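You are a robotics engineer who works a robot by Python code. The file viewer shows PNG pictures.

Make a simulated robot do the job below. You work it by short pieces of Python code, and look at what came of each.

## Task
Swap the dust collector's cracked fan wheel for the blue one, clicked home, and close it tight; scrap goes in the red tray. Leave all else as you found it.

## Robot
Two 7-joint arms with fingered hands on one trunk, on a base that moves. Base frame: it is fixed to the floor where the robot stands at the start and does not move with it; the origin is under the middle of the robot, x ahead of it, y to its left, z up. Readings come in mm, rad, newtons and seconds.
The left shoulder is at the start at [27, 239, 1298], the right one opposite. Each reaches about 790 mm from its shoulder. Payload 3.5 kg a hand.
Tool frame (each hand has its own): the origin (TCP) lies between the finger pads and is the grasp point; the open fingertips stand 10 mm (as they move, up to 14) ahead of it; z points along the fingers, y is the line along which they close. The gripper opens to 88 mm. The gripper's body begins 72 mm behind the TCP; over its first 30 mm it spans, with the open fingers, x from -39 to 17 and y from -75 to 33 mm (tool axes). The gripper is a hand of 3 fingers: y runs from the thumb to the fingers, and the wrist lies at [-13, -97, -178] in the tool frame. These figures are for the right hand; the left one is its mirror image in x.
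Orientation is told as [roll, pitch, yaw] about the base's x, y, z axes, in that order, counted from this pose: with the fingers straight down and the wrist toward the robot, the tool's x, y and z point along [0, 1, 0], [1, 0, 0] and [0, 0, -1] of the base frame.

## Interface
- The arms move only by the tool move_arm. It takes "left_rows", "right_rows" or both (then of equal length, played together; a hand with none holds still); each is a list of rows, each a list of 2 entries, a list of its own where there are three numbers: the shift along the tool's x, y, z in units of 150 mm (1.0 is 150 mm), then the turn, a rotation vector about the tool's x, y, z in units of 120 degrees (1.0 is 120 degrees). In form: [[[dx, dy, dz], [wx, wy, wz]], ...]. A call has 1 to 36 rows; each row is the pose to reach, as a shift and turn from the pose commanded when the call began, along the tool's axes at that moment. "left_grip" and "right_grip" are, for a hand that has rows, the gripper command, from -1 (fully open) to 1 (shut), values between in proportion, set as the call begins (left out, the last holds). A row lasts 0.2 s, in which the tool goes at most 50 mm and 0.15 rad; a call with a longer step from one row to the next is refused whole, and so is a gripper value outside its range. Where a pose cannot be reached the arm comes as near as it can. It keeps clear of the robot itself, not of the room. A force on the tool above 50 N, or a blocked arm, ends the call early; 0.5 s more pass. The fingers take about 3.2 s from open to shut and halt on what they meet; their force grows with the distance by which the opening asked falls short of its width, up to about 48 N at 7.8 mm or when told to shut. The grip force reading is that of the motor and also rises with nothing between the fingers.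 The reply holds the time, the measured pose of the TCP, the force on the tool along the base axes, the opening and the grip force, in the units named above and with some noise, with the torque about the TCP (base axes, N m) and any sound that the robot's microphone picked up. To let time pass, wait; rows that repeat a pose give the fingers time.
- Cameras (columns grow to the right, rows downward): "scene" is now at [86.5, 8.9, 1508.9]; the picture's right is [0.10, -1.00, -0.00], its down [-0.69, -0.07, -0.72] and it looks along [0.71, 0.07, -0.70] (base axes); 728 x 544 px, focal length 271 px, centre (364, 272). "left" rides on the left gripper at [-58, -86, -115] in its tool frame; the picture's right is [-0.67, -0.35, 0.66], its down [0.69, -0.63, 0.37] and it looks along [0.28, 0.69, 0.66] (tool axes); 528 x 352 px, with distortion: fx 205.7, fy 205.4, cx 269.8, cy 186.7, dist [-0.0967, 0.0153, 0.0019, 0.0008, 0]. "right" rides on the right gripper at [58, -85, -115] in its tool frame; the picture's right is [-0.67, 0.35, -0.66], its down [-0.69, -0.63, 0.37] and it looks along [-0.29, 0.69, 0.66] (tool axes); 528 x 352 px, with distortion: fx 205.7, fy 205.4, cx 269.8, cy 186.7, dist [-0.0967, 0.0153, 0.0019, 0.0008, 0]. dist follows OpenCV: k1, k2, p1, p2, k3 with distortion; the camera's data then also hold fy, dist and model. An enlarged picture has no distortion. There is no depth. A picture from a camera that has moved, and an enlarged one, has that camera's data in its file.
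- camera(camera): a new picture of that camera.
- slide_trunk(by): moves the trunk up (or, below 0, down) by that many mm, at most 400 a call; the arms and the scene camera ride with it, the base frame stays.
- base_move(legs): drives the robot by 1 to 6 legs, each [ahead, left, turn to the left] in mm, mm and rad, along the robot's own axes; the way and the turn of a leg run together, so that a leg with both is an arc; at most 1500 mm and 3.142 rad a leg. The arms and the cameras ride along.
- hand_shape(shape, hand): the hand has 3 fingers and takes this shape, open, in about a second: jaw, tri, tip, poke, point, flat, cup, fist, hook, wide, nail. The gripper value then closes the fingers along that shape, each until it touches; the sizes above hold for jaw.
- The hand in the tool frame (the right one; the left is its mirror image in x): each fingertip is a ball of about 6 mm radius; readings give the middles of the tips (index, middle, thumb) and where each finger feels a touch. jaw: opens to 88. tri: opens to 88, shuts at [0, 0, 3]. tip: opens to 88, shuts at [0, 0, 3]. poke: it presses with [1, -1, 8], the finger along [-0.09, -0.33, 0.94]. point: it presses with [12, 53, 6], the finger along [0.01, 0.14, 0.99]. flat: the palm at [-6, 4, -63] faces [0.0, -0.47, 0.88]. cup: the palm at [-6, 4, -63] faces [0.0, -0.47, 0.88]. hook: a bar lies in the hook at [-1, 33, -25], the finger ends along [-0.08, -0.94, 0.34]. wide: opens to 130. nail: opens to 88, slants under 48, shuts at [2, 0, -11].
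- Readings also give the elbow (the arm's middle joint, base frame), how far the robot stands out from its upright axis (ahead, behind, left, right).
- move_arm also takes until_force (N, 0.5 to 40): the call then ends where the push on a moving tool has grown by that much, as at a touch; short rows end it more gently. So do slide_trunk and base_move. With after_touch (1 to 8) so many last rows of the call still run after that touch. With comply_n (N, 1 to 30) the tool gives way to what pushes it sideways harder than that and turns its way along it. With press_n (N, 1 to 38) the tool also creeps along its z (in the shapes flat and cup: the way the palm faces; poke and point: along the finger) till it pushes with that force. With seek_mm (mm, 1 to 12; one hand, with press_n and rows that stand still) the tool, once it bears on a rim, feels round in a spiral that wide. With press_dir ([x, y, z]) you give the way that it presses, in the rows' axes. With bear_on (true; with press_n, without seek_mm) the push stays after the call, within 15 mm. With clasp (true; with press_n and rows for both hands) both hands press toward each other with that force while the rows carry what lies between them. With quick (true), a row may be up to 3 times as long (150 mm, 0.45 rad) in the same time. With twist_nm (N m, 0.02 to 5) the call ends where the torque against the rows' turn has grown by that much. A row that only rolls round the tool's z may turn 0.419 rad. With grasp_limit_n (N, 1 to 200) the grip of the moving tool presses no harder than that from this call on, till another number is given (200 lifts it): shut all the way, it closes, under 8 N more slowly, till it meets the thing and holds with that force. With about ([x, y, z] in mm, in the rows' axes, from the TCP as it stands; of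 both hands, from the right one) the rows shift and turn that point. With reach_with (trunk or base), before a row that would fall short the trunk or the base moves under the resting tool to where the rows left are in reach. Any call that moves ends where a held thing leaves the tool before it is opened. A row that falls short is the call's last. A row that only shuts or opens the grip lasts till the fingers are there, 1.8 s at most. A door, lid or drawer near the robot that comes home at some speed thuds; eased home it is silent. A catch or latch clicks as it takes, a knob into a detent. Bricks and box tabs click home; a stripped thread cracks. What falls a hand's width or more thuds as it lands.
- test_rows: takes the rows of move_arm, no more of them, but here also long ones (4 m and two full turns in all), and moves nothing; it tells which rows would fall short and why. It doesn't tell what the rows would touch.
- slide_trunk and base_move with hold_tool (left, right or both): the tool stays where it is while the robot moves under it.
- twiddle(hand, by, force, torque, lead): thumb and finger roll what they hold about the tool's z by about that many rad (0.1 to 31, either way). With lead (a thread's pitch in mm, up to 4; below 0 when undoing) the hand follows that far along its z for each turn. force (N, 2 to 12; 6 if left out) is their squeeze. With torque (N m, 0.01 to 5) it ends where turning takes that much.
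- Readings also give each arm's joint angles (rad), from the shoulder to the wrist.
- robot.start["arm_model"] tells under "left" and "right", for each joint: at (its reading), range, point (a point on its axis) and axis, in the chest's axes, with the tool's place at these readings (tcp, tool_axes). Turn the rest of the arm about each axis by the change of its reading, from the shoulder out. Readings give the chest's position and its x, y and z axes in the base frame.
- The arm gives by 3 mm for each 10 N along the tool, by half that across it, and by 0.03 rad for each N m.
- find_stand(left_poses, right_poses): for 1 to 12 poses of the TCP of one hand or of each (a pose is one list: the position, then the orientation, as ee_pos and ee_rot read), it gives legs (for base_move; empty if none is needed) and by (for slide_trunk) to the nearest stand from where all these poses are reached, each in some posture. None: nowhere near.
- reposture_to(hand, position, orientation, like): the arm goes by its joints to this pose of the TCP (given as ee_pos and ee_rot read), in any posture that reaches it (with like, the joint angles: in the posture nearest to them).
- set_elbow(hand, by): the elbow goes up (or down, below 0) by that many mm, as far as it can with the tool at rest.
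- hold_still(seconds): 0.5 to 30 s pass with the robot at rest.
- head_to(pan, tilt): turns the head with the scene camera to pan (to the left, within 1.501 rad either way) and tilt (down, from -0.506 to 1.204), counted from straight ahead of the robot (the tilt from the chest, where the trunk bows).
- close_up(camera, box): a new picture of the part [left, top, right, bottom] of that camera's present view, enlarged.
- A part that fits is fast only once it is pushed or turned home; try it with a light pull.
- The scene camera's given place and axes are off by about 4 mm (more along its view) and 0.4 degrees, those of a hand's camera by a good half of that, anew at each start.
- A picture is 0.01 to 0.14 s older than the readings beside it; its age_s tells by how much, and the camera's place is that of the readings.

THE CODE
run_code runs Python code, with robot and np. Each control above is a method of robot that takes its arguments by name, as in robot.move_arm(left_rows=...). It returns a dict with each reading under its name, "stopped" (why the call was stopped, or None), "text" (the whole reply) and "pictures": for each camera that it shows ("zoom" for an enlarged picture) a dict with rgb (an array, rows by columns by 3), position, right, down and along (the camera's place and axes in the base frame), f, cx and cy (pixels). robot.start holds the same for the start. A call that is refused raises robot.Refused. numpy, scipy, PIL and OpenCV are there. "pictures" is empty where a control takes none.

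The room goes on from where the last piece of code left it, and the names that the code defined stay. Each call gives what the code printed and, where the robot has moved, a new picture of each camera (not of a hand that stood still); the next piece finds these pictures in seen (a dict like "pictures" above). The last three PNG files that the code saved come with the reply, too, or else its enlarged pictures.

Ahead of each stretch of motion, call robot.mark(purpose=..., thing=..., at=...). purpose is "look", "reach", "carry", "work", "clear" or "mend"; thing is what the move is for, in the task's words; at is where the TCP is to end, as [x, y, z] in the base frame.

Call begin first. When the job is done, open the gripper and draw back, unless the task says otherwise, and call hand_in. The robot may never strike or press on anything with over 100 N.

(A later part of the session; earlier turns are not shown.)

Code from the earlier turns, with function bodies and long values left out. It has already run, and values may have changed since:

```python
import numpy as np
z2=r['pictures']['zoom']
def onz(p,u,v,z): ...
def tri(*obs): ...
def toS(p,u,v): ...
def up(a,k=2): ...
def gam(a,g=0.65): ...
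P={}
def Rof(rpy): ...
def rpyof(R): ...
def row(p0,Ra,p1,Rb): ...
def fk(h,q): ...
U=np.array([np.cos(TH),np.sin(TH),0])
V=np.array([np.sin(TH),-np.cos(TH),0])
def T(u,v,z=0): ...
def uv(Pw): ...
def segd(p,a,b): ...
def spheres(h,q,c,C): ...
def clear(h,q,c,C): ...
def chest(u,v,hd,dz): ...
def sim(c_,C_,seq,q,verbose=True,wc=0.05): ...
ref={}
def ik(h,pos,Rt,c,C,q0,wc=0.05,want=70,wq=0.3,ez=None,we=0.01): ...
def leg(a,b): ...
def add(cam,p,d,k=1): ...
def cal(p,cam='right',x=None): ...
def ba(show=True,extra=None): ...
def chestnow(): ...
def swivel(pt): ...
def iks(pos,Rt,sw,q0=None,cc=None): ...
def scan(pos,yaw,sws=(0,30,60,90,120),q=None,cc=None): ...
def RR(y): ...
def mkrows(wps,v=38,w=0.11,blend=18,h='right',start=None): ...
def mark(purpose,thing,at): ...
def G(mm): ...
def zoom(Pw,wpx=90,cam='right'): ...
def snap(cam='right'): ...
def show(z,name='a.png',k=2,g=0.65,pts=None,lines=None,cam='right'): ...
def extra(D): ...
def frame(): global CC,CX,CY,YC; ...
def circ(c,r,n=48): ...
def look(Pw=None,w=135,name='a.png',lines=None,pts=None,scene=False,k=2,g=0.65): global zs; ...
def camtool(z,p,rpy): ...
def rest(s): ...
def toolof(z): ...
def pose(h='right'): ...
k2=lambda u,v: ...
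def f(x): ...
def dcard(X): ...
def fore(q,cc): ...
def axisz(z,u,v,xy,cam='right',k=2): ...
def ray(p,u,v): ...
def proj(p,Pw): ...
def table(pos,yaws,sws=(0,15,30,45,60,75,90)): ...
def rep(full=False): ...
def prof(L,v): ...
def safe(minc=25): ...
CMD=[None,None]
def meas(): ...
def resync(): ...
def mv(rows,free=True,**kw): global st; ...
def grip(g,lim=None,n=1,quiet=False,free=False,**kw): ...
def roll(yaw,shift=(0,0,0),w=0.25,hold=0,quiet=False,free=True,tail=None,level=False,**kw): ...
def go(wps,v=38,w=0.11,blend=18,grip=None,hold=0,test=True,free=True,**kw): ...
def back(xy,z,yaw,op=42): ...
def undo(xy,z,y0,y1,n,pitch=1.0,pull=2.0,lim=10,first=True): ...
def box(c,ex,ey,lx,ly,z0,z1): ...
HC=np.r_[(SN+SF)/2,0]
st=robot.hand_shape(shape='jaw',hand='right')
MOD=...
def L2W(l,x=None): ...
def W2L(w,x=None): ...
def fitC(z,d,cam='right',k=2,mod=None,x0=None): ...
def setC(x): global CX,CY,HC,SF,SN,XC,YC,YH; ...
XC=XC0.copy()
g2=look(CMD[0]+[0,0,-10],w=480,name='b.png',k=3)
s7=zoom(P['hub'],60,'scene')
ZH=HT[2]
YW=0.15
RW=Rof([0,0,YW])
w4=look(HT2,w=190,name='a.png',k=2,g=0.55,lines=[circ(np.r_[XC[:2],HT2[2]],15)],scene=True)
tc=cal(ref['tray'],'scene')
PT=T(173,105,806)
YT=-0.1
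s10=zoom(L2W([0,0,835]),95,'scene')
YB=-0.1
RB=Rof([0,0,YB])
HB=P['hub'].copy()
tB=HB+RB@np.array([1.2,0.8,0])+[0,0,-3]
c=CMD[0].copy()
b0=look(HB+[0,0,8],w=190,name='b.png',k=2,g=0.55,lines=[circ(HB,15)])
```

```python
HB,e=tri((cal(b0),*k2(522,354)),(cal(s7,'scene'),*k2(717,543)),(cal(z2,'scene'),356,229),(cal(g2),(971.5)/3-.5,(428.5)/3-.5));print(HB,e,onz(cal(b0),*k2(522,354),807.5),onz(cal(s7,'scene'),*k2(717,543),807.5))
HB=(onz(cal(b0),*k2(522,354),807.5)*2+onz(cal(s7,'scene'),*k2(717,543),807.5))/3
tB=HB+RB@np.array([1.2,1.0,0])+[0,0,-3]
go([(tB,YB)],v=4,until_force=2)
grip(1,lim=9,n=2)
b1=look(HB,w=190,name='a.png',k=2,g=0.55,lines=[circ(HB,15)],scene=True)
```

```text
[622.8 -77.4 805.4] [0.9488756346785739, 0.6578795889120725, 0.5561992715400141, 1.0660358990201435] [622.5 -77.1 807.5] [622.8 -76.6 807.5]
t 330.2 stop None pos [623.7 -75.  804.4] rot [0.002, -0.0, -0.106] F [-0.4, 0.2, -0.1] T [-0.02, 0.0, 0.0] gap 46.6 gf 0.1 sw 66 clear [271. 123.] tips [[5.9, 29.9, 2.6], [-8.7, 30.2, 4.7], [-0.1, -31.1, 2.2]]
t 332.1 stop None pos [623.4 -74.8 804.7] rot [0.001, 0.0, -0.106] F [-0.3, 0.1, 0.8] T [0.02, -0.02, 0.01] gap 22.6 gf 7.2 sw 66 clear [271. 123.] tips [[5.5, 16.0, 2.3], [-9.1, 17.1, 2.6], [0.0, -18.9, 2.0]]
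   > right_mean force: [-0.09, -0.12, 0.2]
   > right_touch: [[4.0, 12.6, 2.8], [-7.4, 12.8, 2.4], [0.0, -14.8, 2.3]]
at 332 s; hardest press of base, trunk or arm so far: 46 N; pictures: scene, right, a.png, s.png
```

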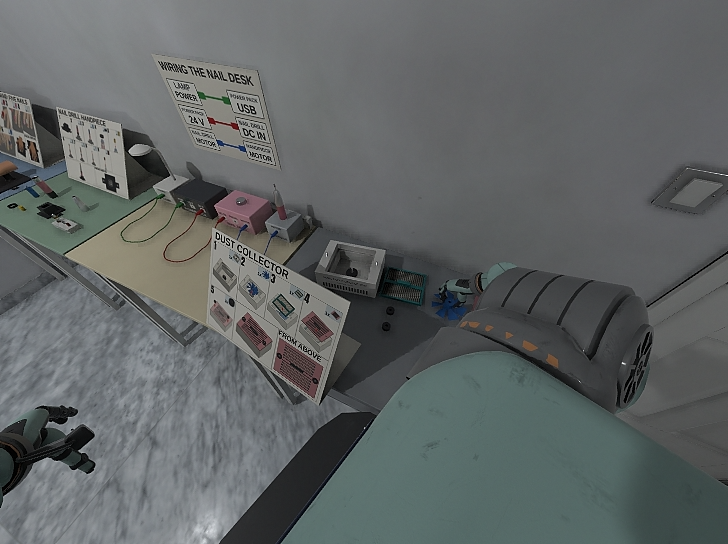

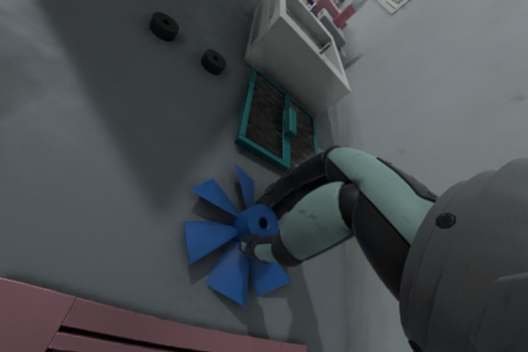

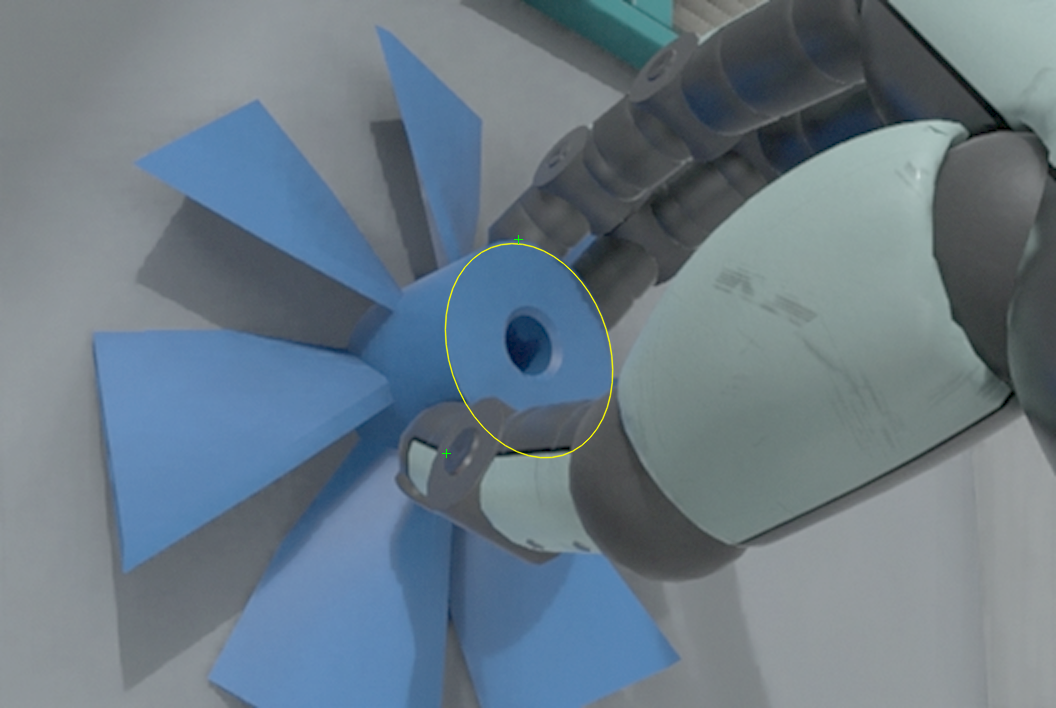

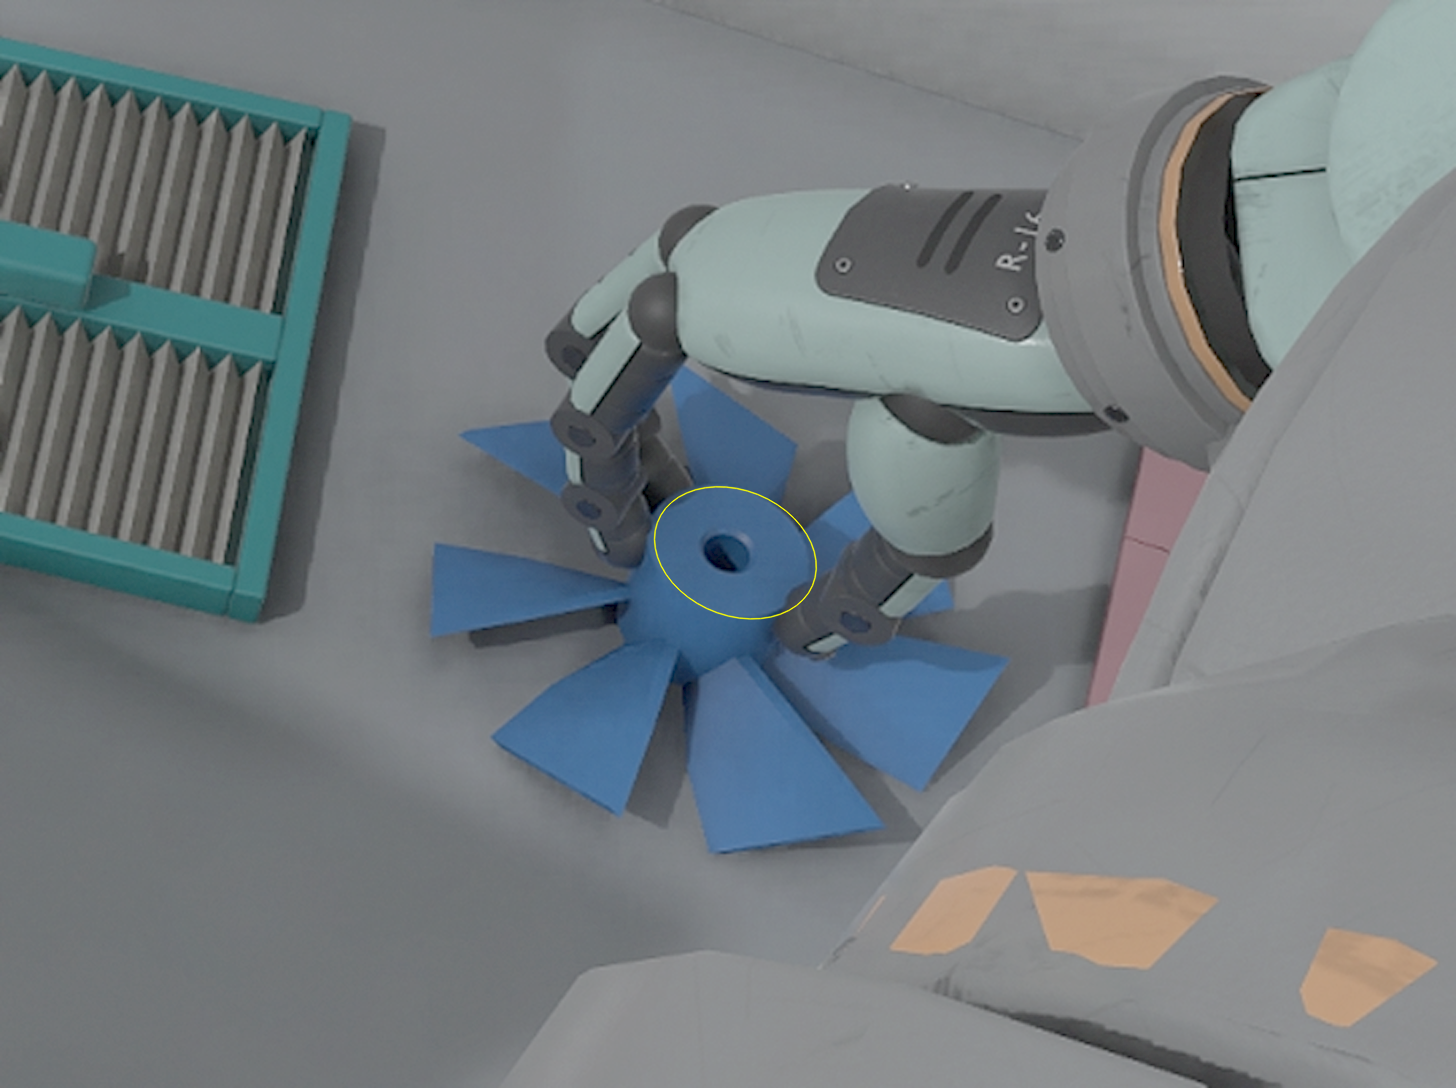

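```python
xs=fitC(s10,{'hFR':(408,165),'hNR':(1256,325),'hFL':(169,653),'hNL':(1104,847),'studF':(352,354),'studN':(1119,504)},'scene');setC(xs)
print('shaft top',axisz(s10,738,599,XC[:2],'scene'))
pb,Rb=toolof(b1);hub_t=Rb.T@(tri((cal(b1),*k2(533,342)),(cal(zs,'scene'),*k2(727,551)))[0]-pb);print('hub in tool',hub_t,Rb.T@(onz(cal(b1),*k2(533,342),807.5)-pb))
p4,R4=toolof(w4);print('old hub in tool',R4.T@(onz(cal(w4),*k2(535,357),826)-p4),R4.T@(np.r_[XC[:2],826]-p4))
hub_t=np.array([-1.0,-1.0,-3])
tW=np.r_[XC[:2],ZH]-RW@hub_t
mark('carry','blue fan wheel',tW)
c=CMD[0].copy()
go([(c+[0,0,45],YB),(T(400,360,915),0.05),(np.r_[tW[:2]-[15,3],915],YW),(np.r_[tW[:2],895],YW),(np.r_[tW[:2],886],YW)],v=32,blend=12);safe()
go([(np.r_[tW[:2],866],YW)],v=8);safe()
b2=look(CMD[0]-[0,0,8],w=220,name='a.png',k=2,g=0.55,lines=[circ(np.r_[XC[:2],869],15)]+box(HC,CX,CY,136,129,856.8,856.8),scene=True)
```

```text
scene [944.6 -10.5] 0.3364 [-1.4  0.8  2.8 -0.1 -3.8 -3.1  2.6 -1.3  0.   2.  -0.3  1.2]
shaft top [944.3 -10.7 819.5]
hub in tool [-2.3  0.8 -1.6] [-1.8 -0.  -2.8]
old hub in tool [-0.4 -1.6 -3.5] [ 0.4 -0.3 -3.5]
t 335.6 stop None pos [945.6  -9.9 885.4] rot [0.003, 0.005, 0.144] F [0.4, -0.3, -0.6] T [0.0, 0.0, -0.01] gap 21.2 gf 9.2 sw 48 clear [170. 118.] tips [[3.7, 16.2, 4.4], [-9.9, 16.0, 3.1], [-1.1, -19.4, 2.8]]
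   > right_touch: [[4.4, 13.0, 3.5], [-6.7, 12.9, 2.7], [-0.4, -14.0, 3.4]]
t 336.7 stop None pos [946.5  -8.7 864.9] rot [0.004, 0.005, 0.147] F [0.5, -0.2, 0.0] T [0.01, 0.01, 0.02] gap 21.2 gf 9.6 sw 47 clear [164. 119.] tips [[3.7, 16.2, 4.4], [-9.9, 16.0, 3.1], [-1.1, -19.4, 2.8]]
   > right_touch: [[4.2, 13.4, 4.6], [-7.8, 13.5, 3.2], [0.4, -13.5, 2.6]]
at 337 s; hardest press of base, trunk or arm so far: 46 N; pictures: scene, right, a.png, s.png
```

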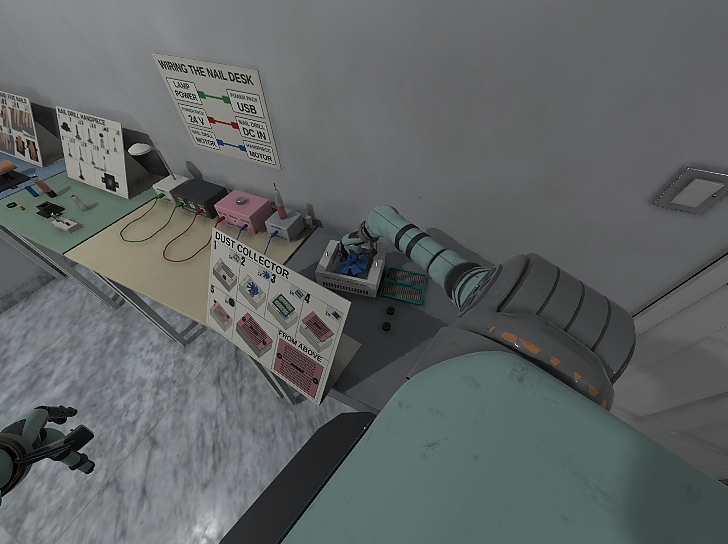

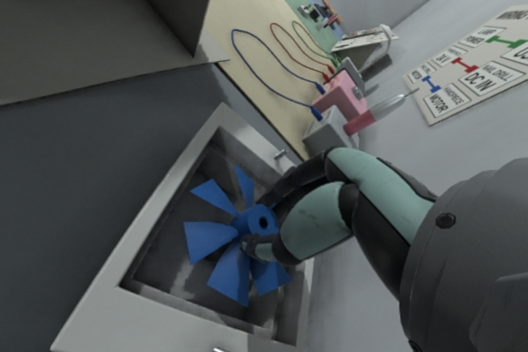

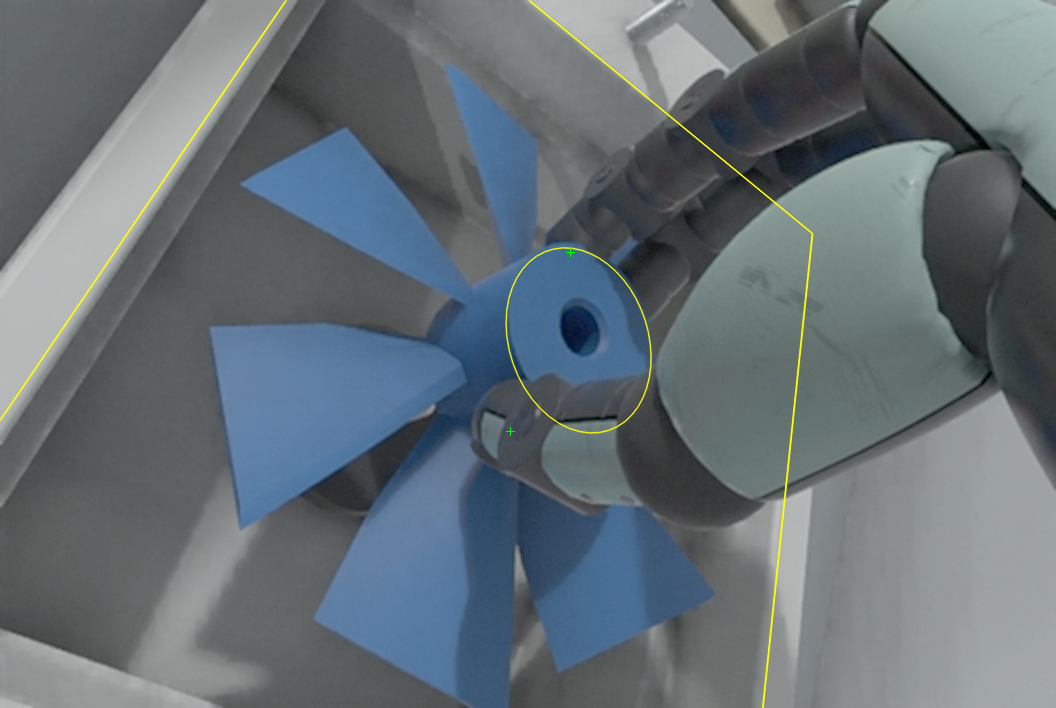

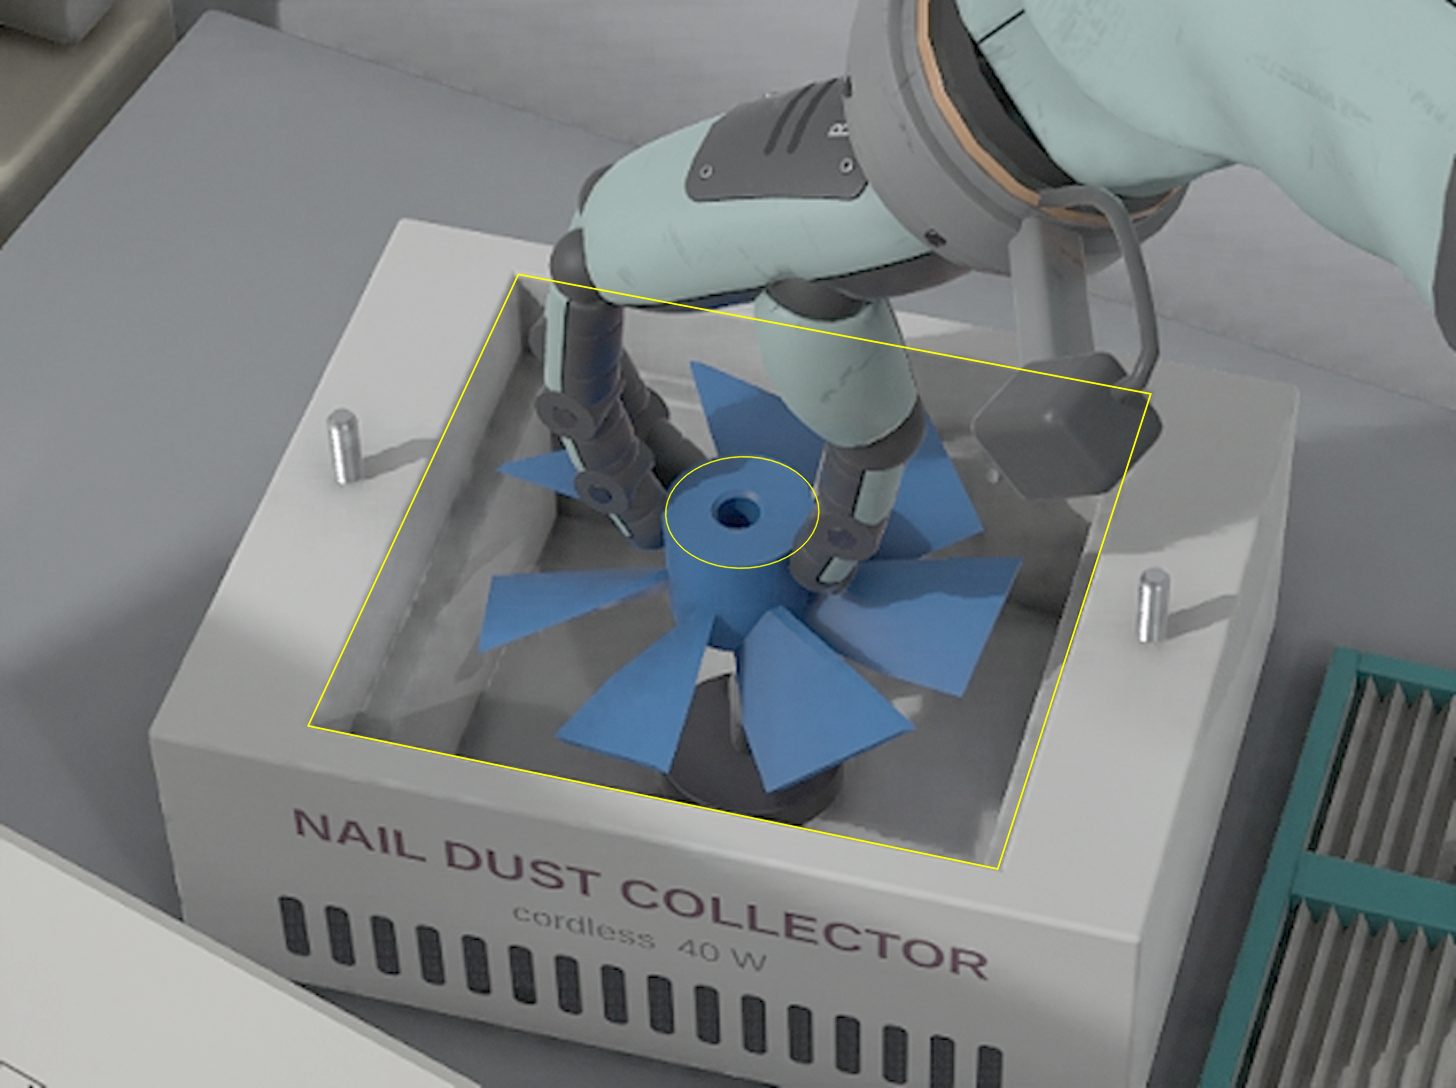

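```python
X,e=tri((cal(b2),*k2(584,329)),(cal(zs,'scene'),*k2(736,512)));print(W2L(X),e)
zz=meas()[0][2]+3
a=onz(cal(b2),*k2(584,329),zz);b=onz(cal(zs,'scene'),*k2(736,512),zz);print(W2L(a),W2L(b))
off=((a+b)/2)[:2]-XC[:2];print('off',off,CMD[0])
xy=CMD[0][:2]-off
go([(np.r_[xy,858],YW),(np.r_[xy,846],YW)],v=5,blend=2,until_force=2);safe()
b3=look(CMD[0]-[0,0,8],w=220,name='a.png',k=2,g=0.55,lines=[circ(np.r_[XC[:2],meas()[0][2]+3],15)]+box(HC,CX,CY,136,129,856.8,856.8),scene=True)
```

```text
[  1.1   0.4 869.2] [0.1894026233518533, 0.18940262335187896]
[  1.9  -0.4 868.2] [  1.3  -0.2 868.2]
off [1.6 0.2] [945.6  -9.3 865.8]
t 338.2 stop None pos [943.3  -9.2 845.3] rot [-0.004, 0.001, 0.152] F [0.2, -0.6, -0.5] T [-0.02, 0.0, 0.01] gap 21.3 gf 8.9 sw 46 clear [160. 119.] tips [[5.8, 16.5, 3.1], [-10.5, 17.0, 2.6], [-2.1, -18.9, 1.5]]
   > right_touch: [[3.7, 13.9, 3.3], [-7.2, 12.9, 2.4], [-1.8, -15.0, 2.2]]
at 338 s; hardest press of base, trunk or arm so far: 46 N; pictures: scene, right, a.png, s.png
```

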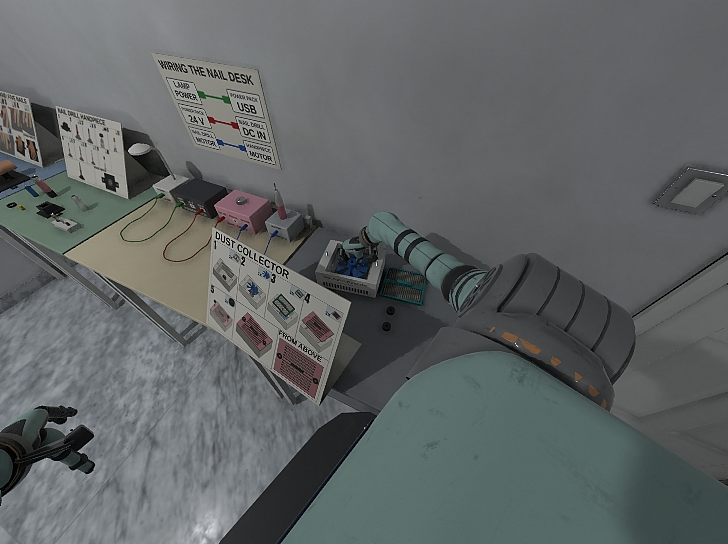

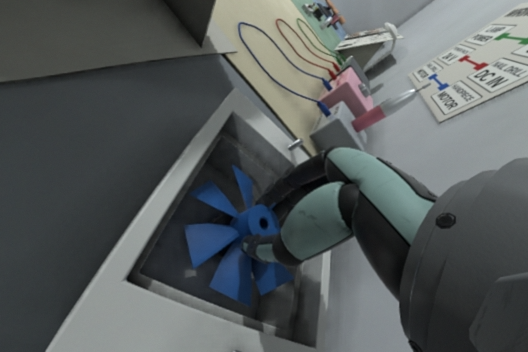

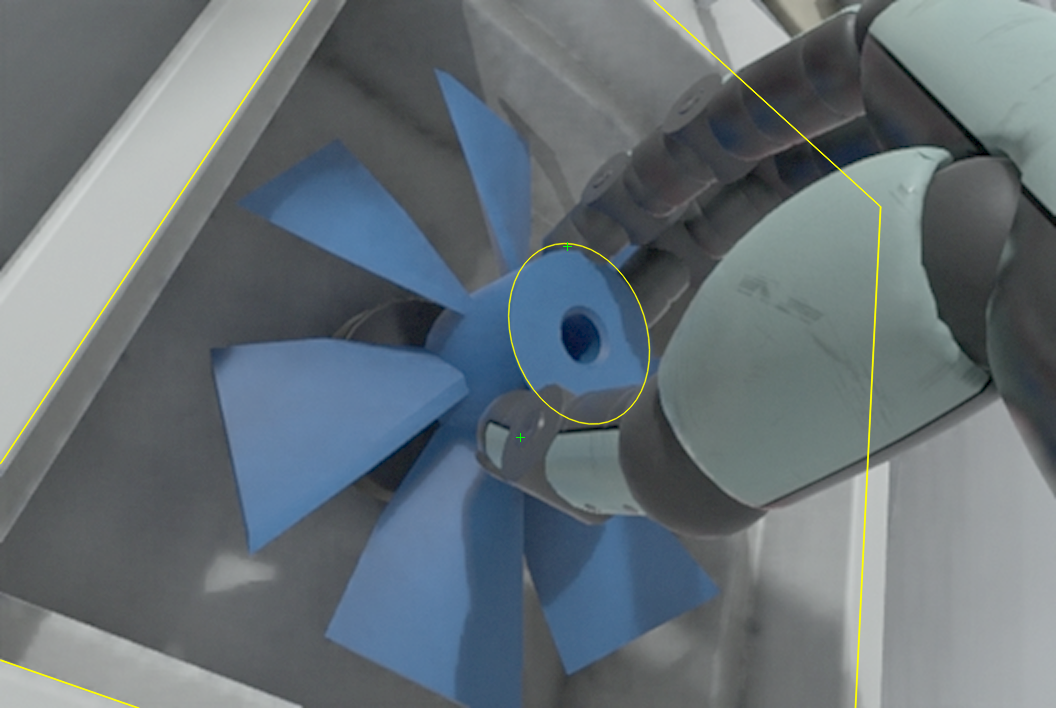

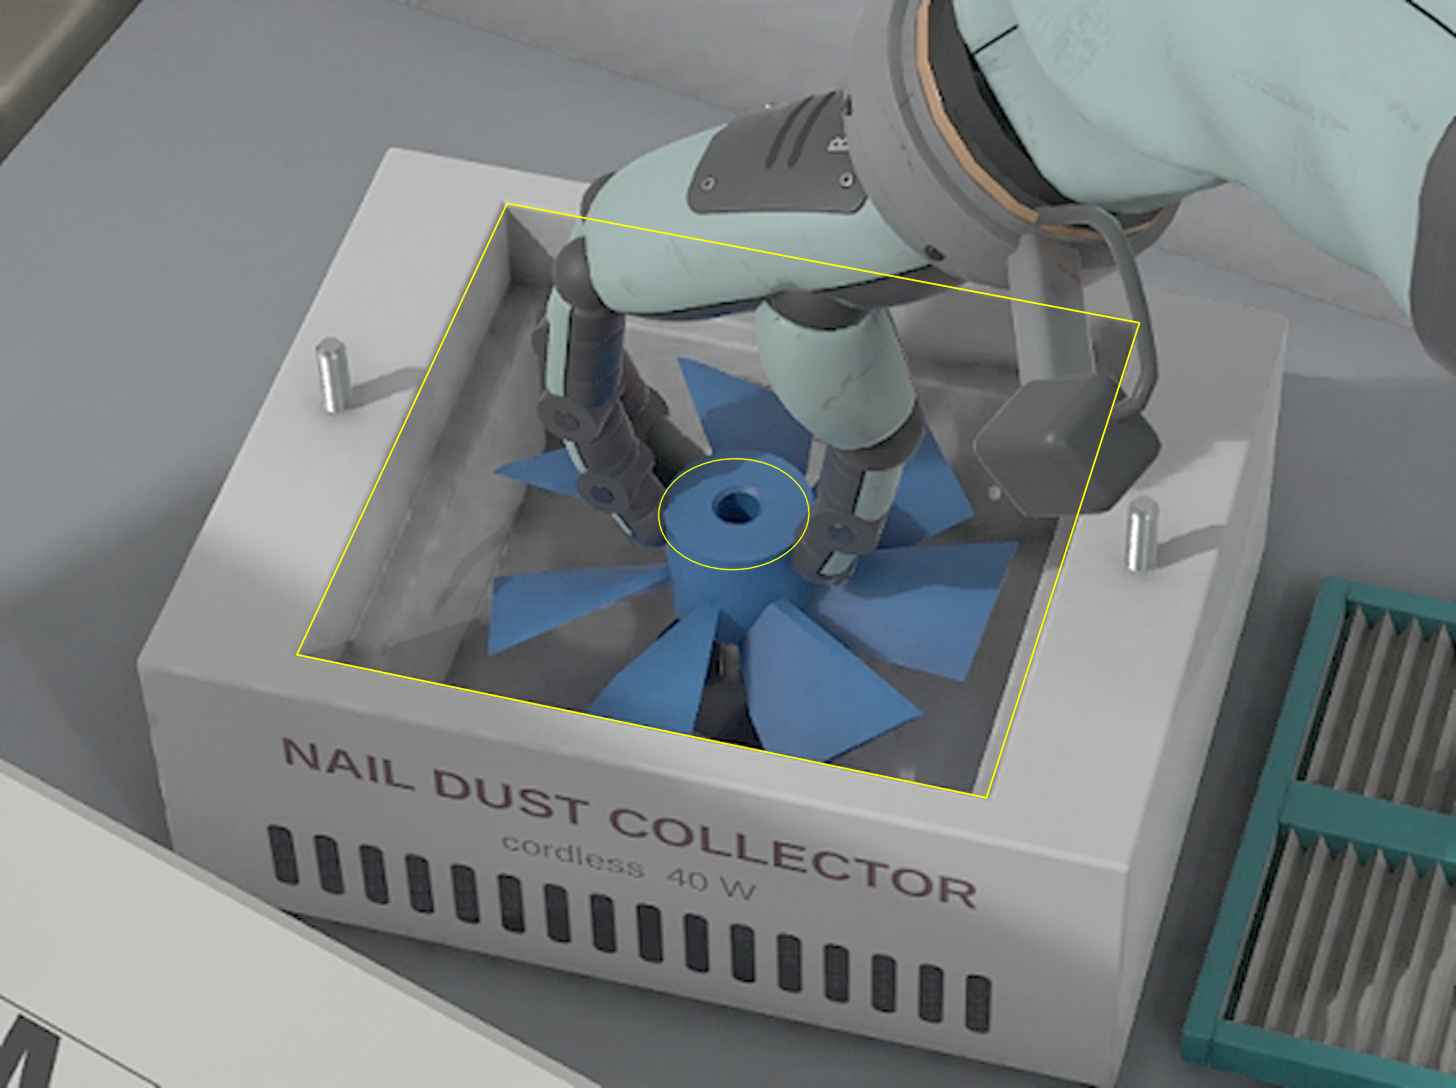

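```python
X,e=tri((cal(b3),*k2(584,336)),(cal(zs,'scene'),*k2(737,506)));print(W2L(X),e)
xy=CMD[0][:2]-0.6*(X[:2]-XC[:2])
mark('work','blue fan wheel',np.r_[xy,821])
go([(np.r_[xy,843],YW),(np.r_[xy,821],YW)],v=2.5,blend=1,until_force=3,free=False)
b4=look(CMD[0]-[0,0,4],w=190,name='a.png',k=2,g=0.55,lines=[circ(np.r_[XC[:2],ZH],15)],scene=True)
```

```text
[ -0.6  -0.9 848.3] [0.5851204062120537, 0.5851204062121753]
t 341.1 stop stopped in row 12 (right hand): the force on the tool changed by as much as was asked; the commanded pose now lies on the row's line, as far along as the tool got pos [944.7  -8.5 822.7] rot [-0.003, 0.0, 0.154] F [0.2, -1.8, 0.5] T [0.04, 0.01, 0.02] gap 21.8 gf 9.5 sw 45 clear [152. 120.] tips [[5.8, 16.5, 3.1], [-9.9, 16.3, 3.4], [-1.1, -19.0, 2.0]]
   > right_touch: [[4.6, 12.5, 3.5], [-7.2, 13.4, 2.8], [0.5, -15.2, 2.2]]
   > stopped in row 12 (right hand): the force on the tool changed by as much as was asked; the commanded pose now lies on the row's line, as far along as the tool got
at 341 s; hardest press of base, trunk or arm so far: 46 N; pictures: scene, right, a.png, s.png
```

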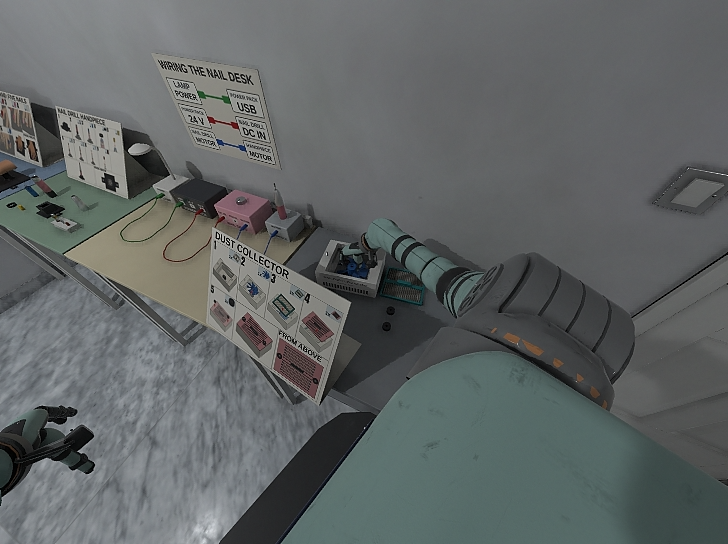

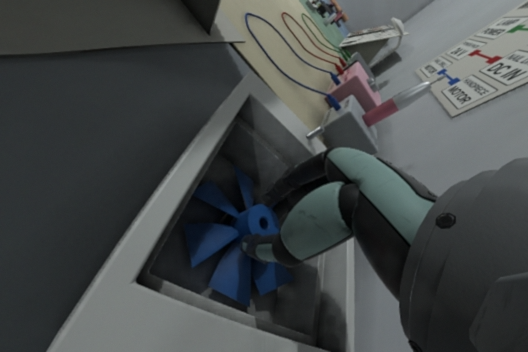

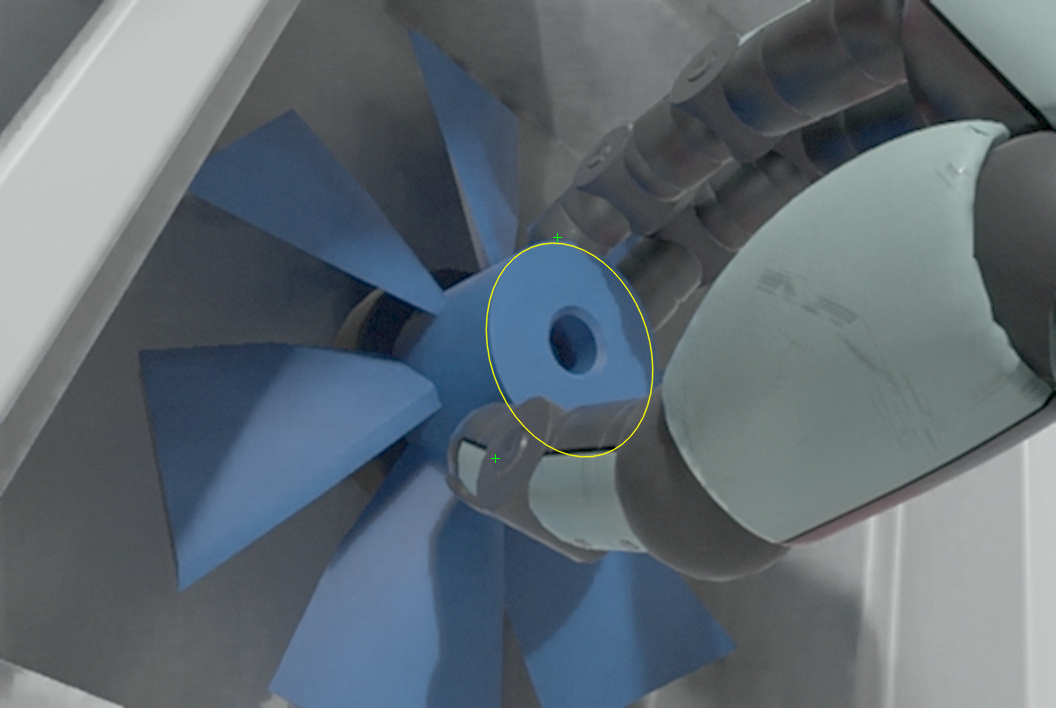

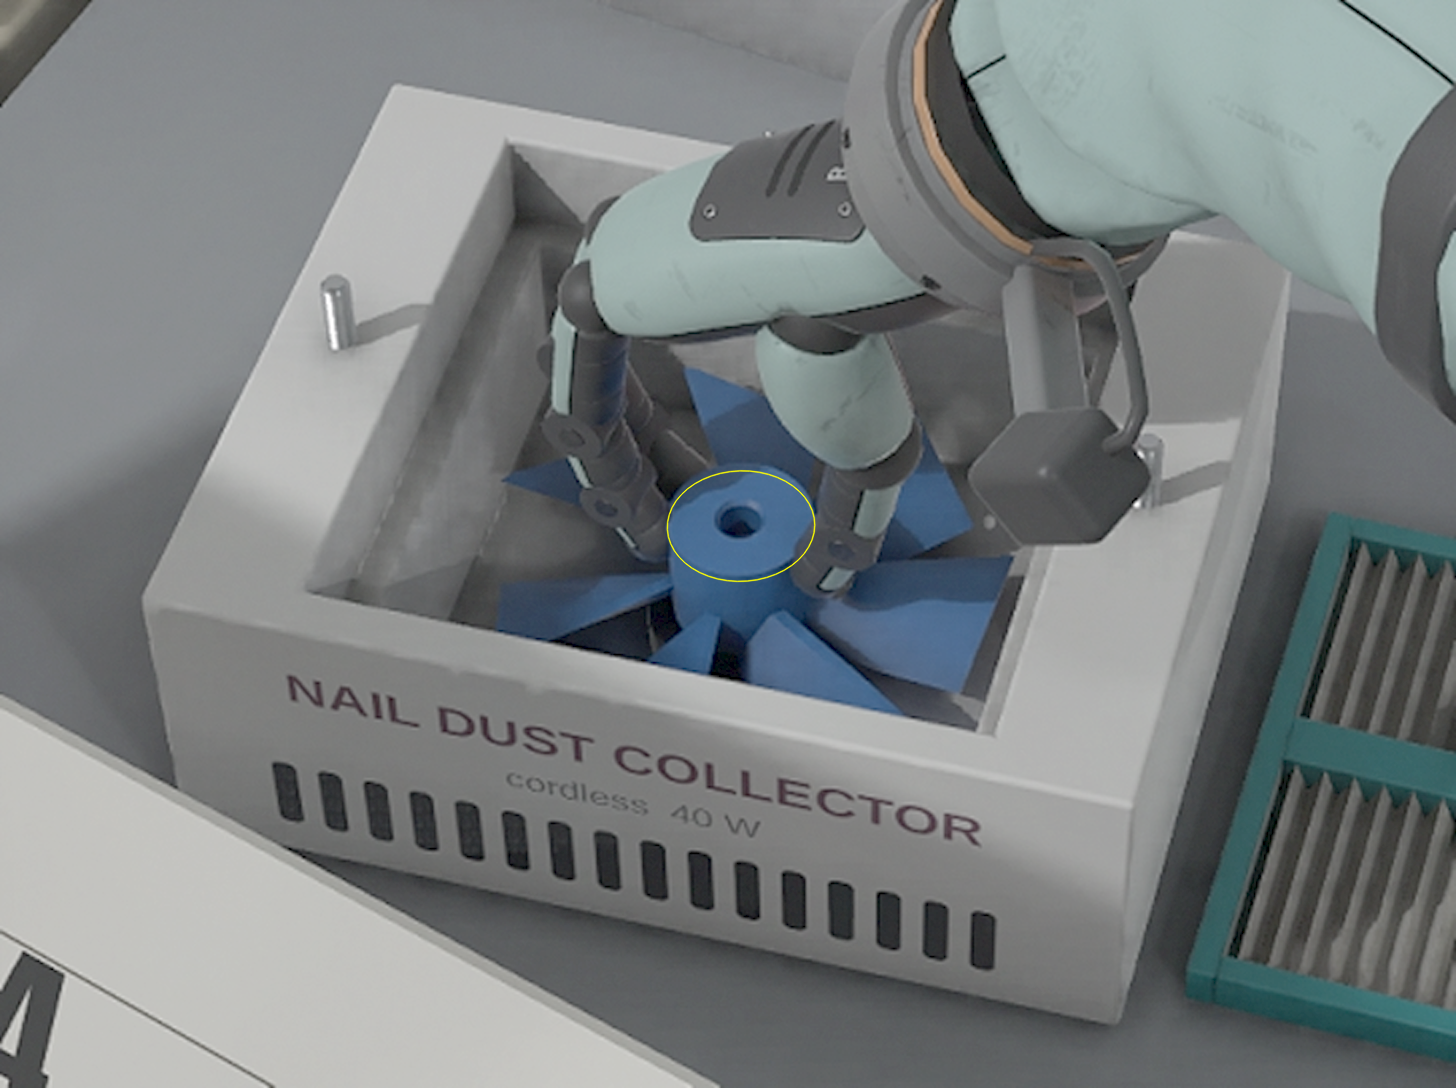

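```python
print(axisz(zs,741,520,XC[:2],'scene'))
go([(CMD[0]+[0,-0.6,-5.5],None)],v=1.0,until_force=13,hold=2,free=False)
b5=look(CMD[0]-[0,0,0],w=190,name='a.png',k=2,g=0.55,lines=[circ(np.r_[XC[:2],ZH],15)],scene=True)
```

```text
[944.5 -10.6 826.7]
t 343.2 stop None pos [944.3  -9.5 820.1] rot [-0.004, -0.0, 0.151] F [3.8, -1.8, 4.1] T [0.01, -0.03, 0.01] gap 22.2 gf 8.6 sw 45 clear [151. 119.] tips [[5.8, 16.5, 3.1], [-9.8, 17.8, 2.7], [-1.0, -18.6, 2.3]]
   > right_mean force: [2.6, -1.43, 3.67]
   > right_touch: [[4.1, 13.4, 3.4], [-7.5, 13.1, 3.8], [0.2, -15.1, 1.7]]
   > heard: snap
at 343 s; hardest press of base, trunk or arm so far: 46 N; pictures: scene, right, a.png, s.png
```

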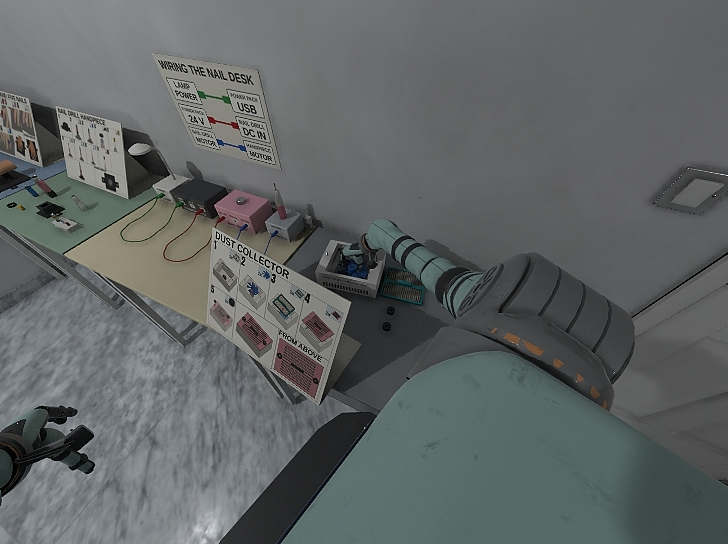

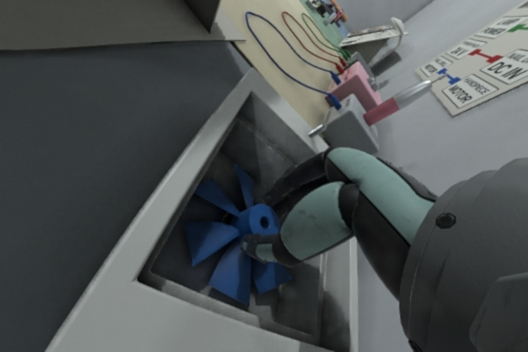

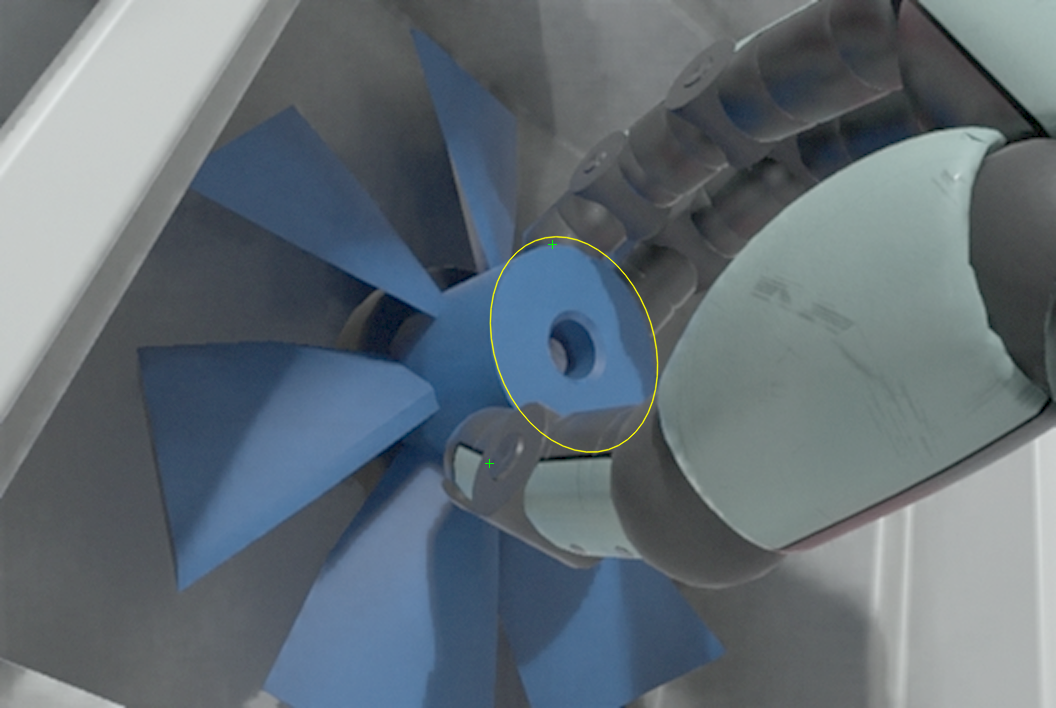

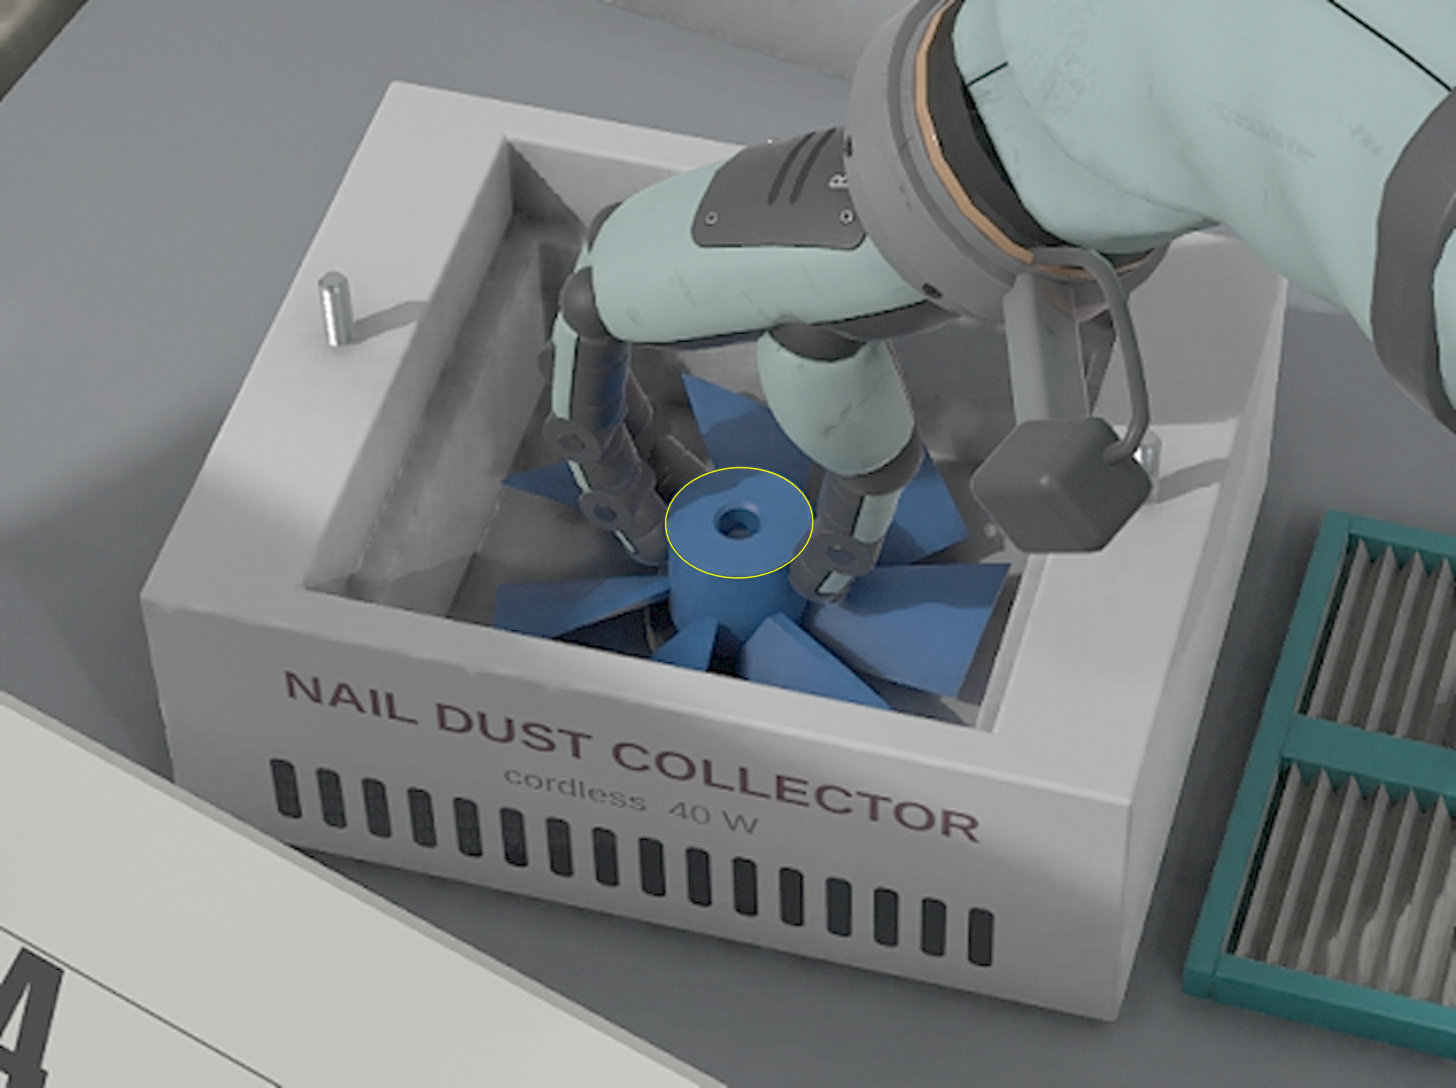

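```python
print(CMD[0])
go([(CMD[0]+[0,0,5.3],None)],v=1.2,hold=3,free=False)
for i in range(3):
    if st['right_mean force'][2]<-1.2 or 'heard' in st['text']: break
    go([(CMD[0]+[0,0,0.7],None)],hold=3,free=False)
b6=look(CMD[0]-[0,0,0],w=190,name='a.png',k=2,g=0.55,lines=[circ(np.r_[XC[:2],ZH],15)],scene=True)
```

```text
[944.7  -9.1 817.2]
t 345.3 stop None pos [944.8  -9.2 822.2] rot [-0.004, 0.001, 0.154] F [3.4, -0.5, -4.6] T [0.0, -0.02, 0.02] gap 21.9 gf 8.9 sw 45 clear [154. 119.] tips [[5.6, 16.7, 4.2], [-9.8, 17.8, 2.7], [-1.0, -18.6, 2.3]]
   > right_mean force: [2.88, -0.5, -3.63]
   > right_touch: [[3.8, 12.6, 3.2], [-6.4, 12.6, 3.3], [-0.1, -14.4, 1.7]]
at 345 s; hardest press of base, trunk or arm so far: 46 N; pictures: scene, a.png, s.png
```

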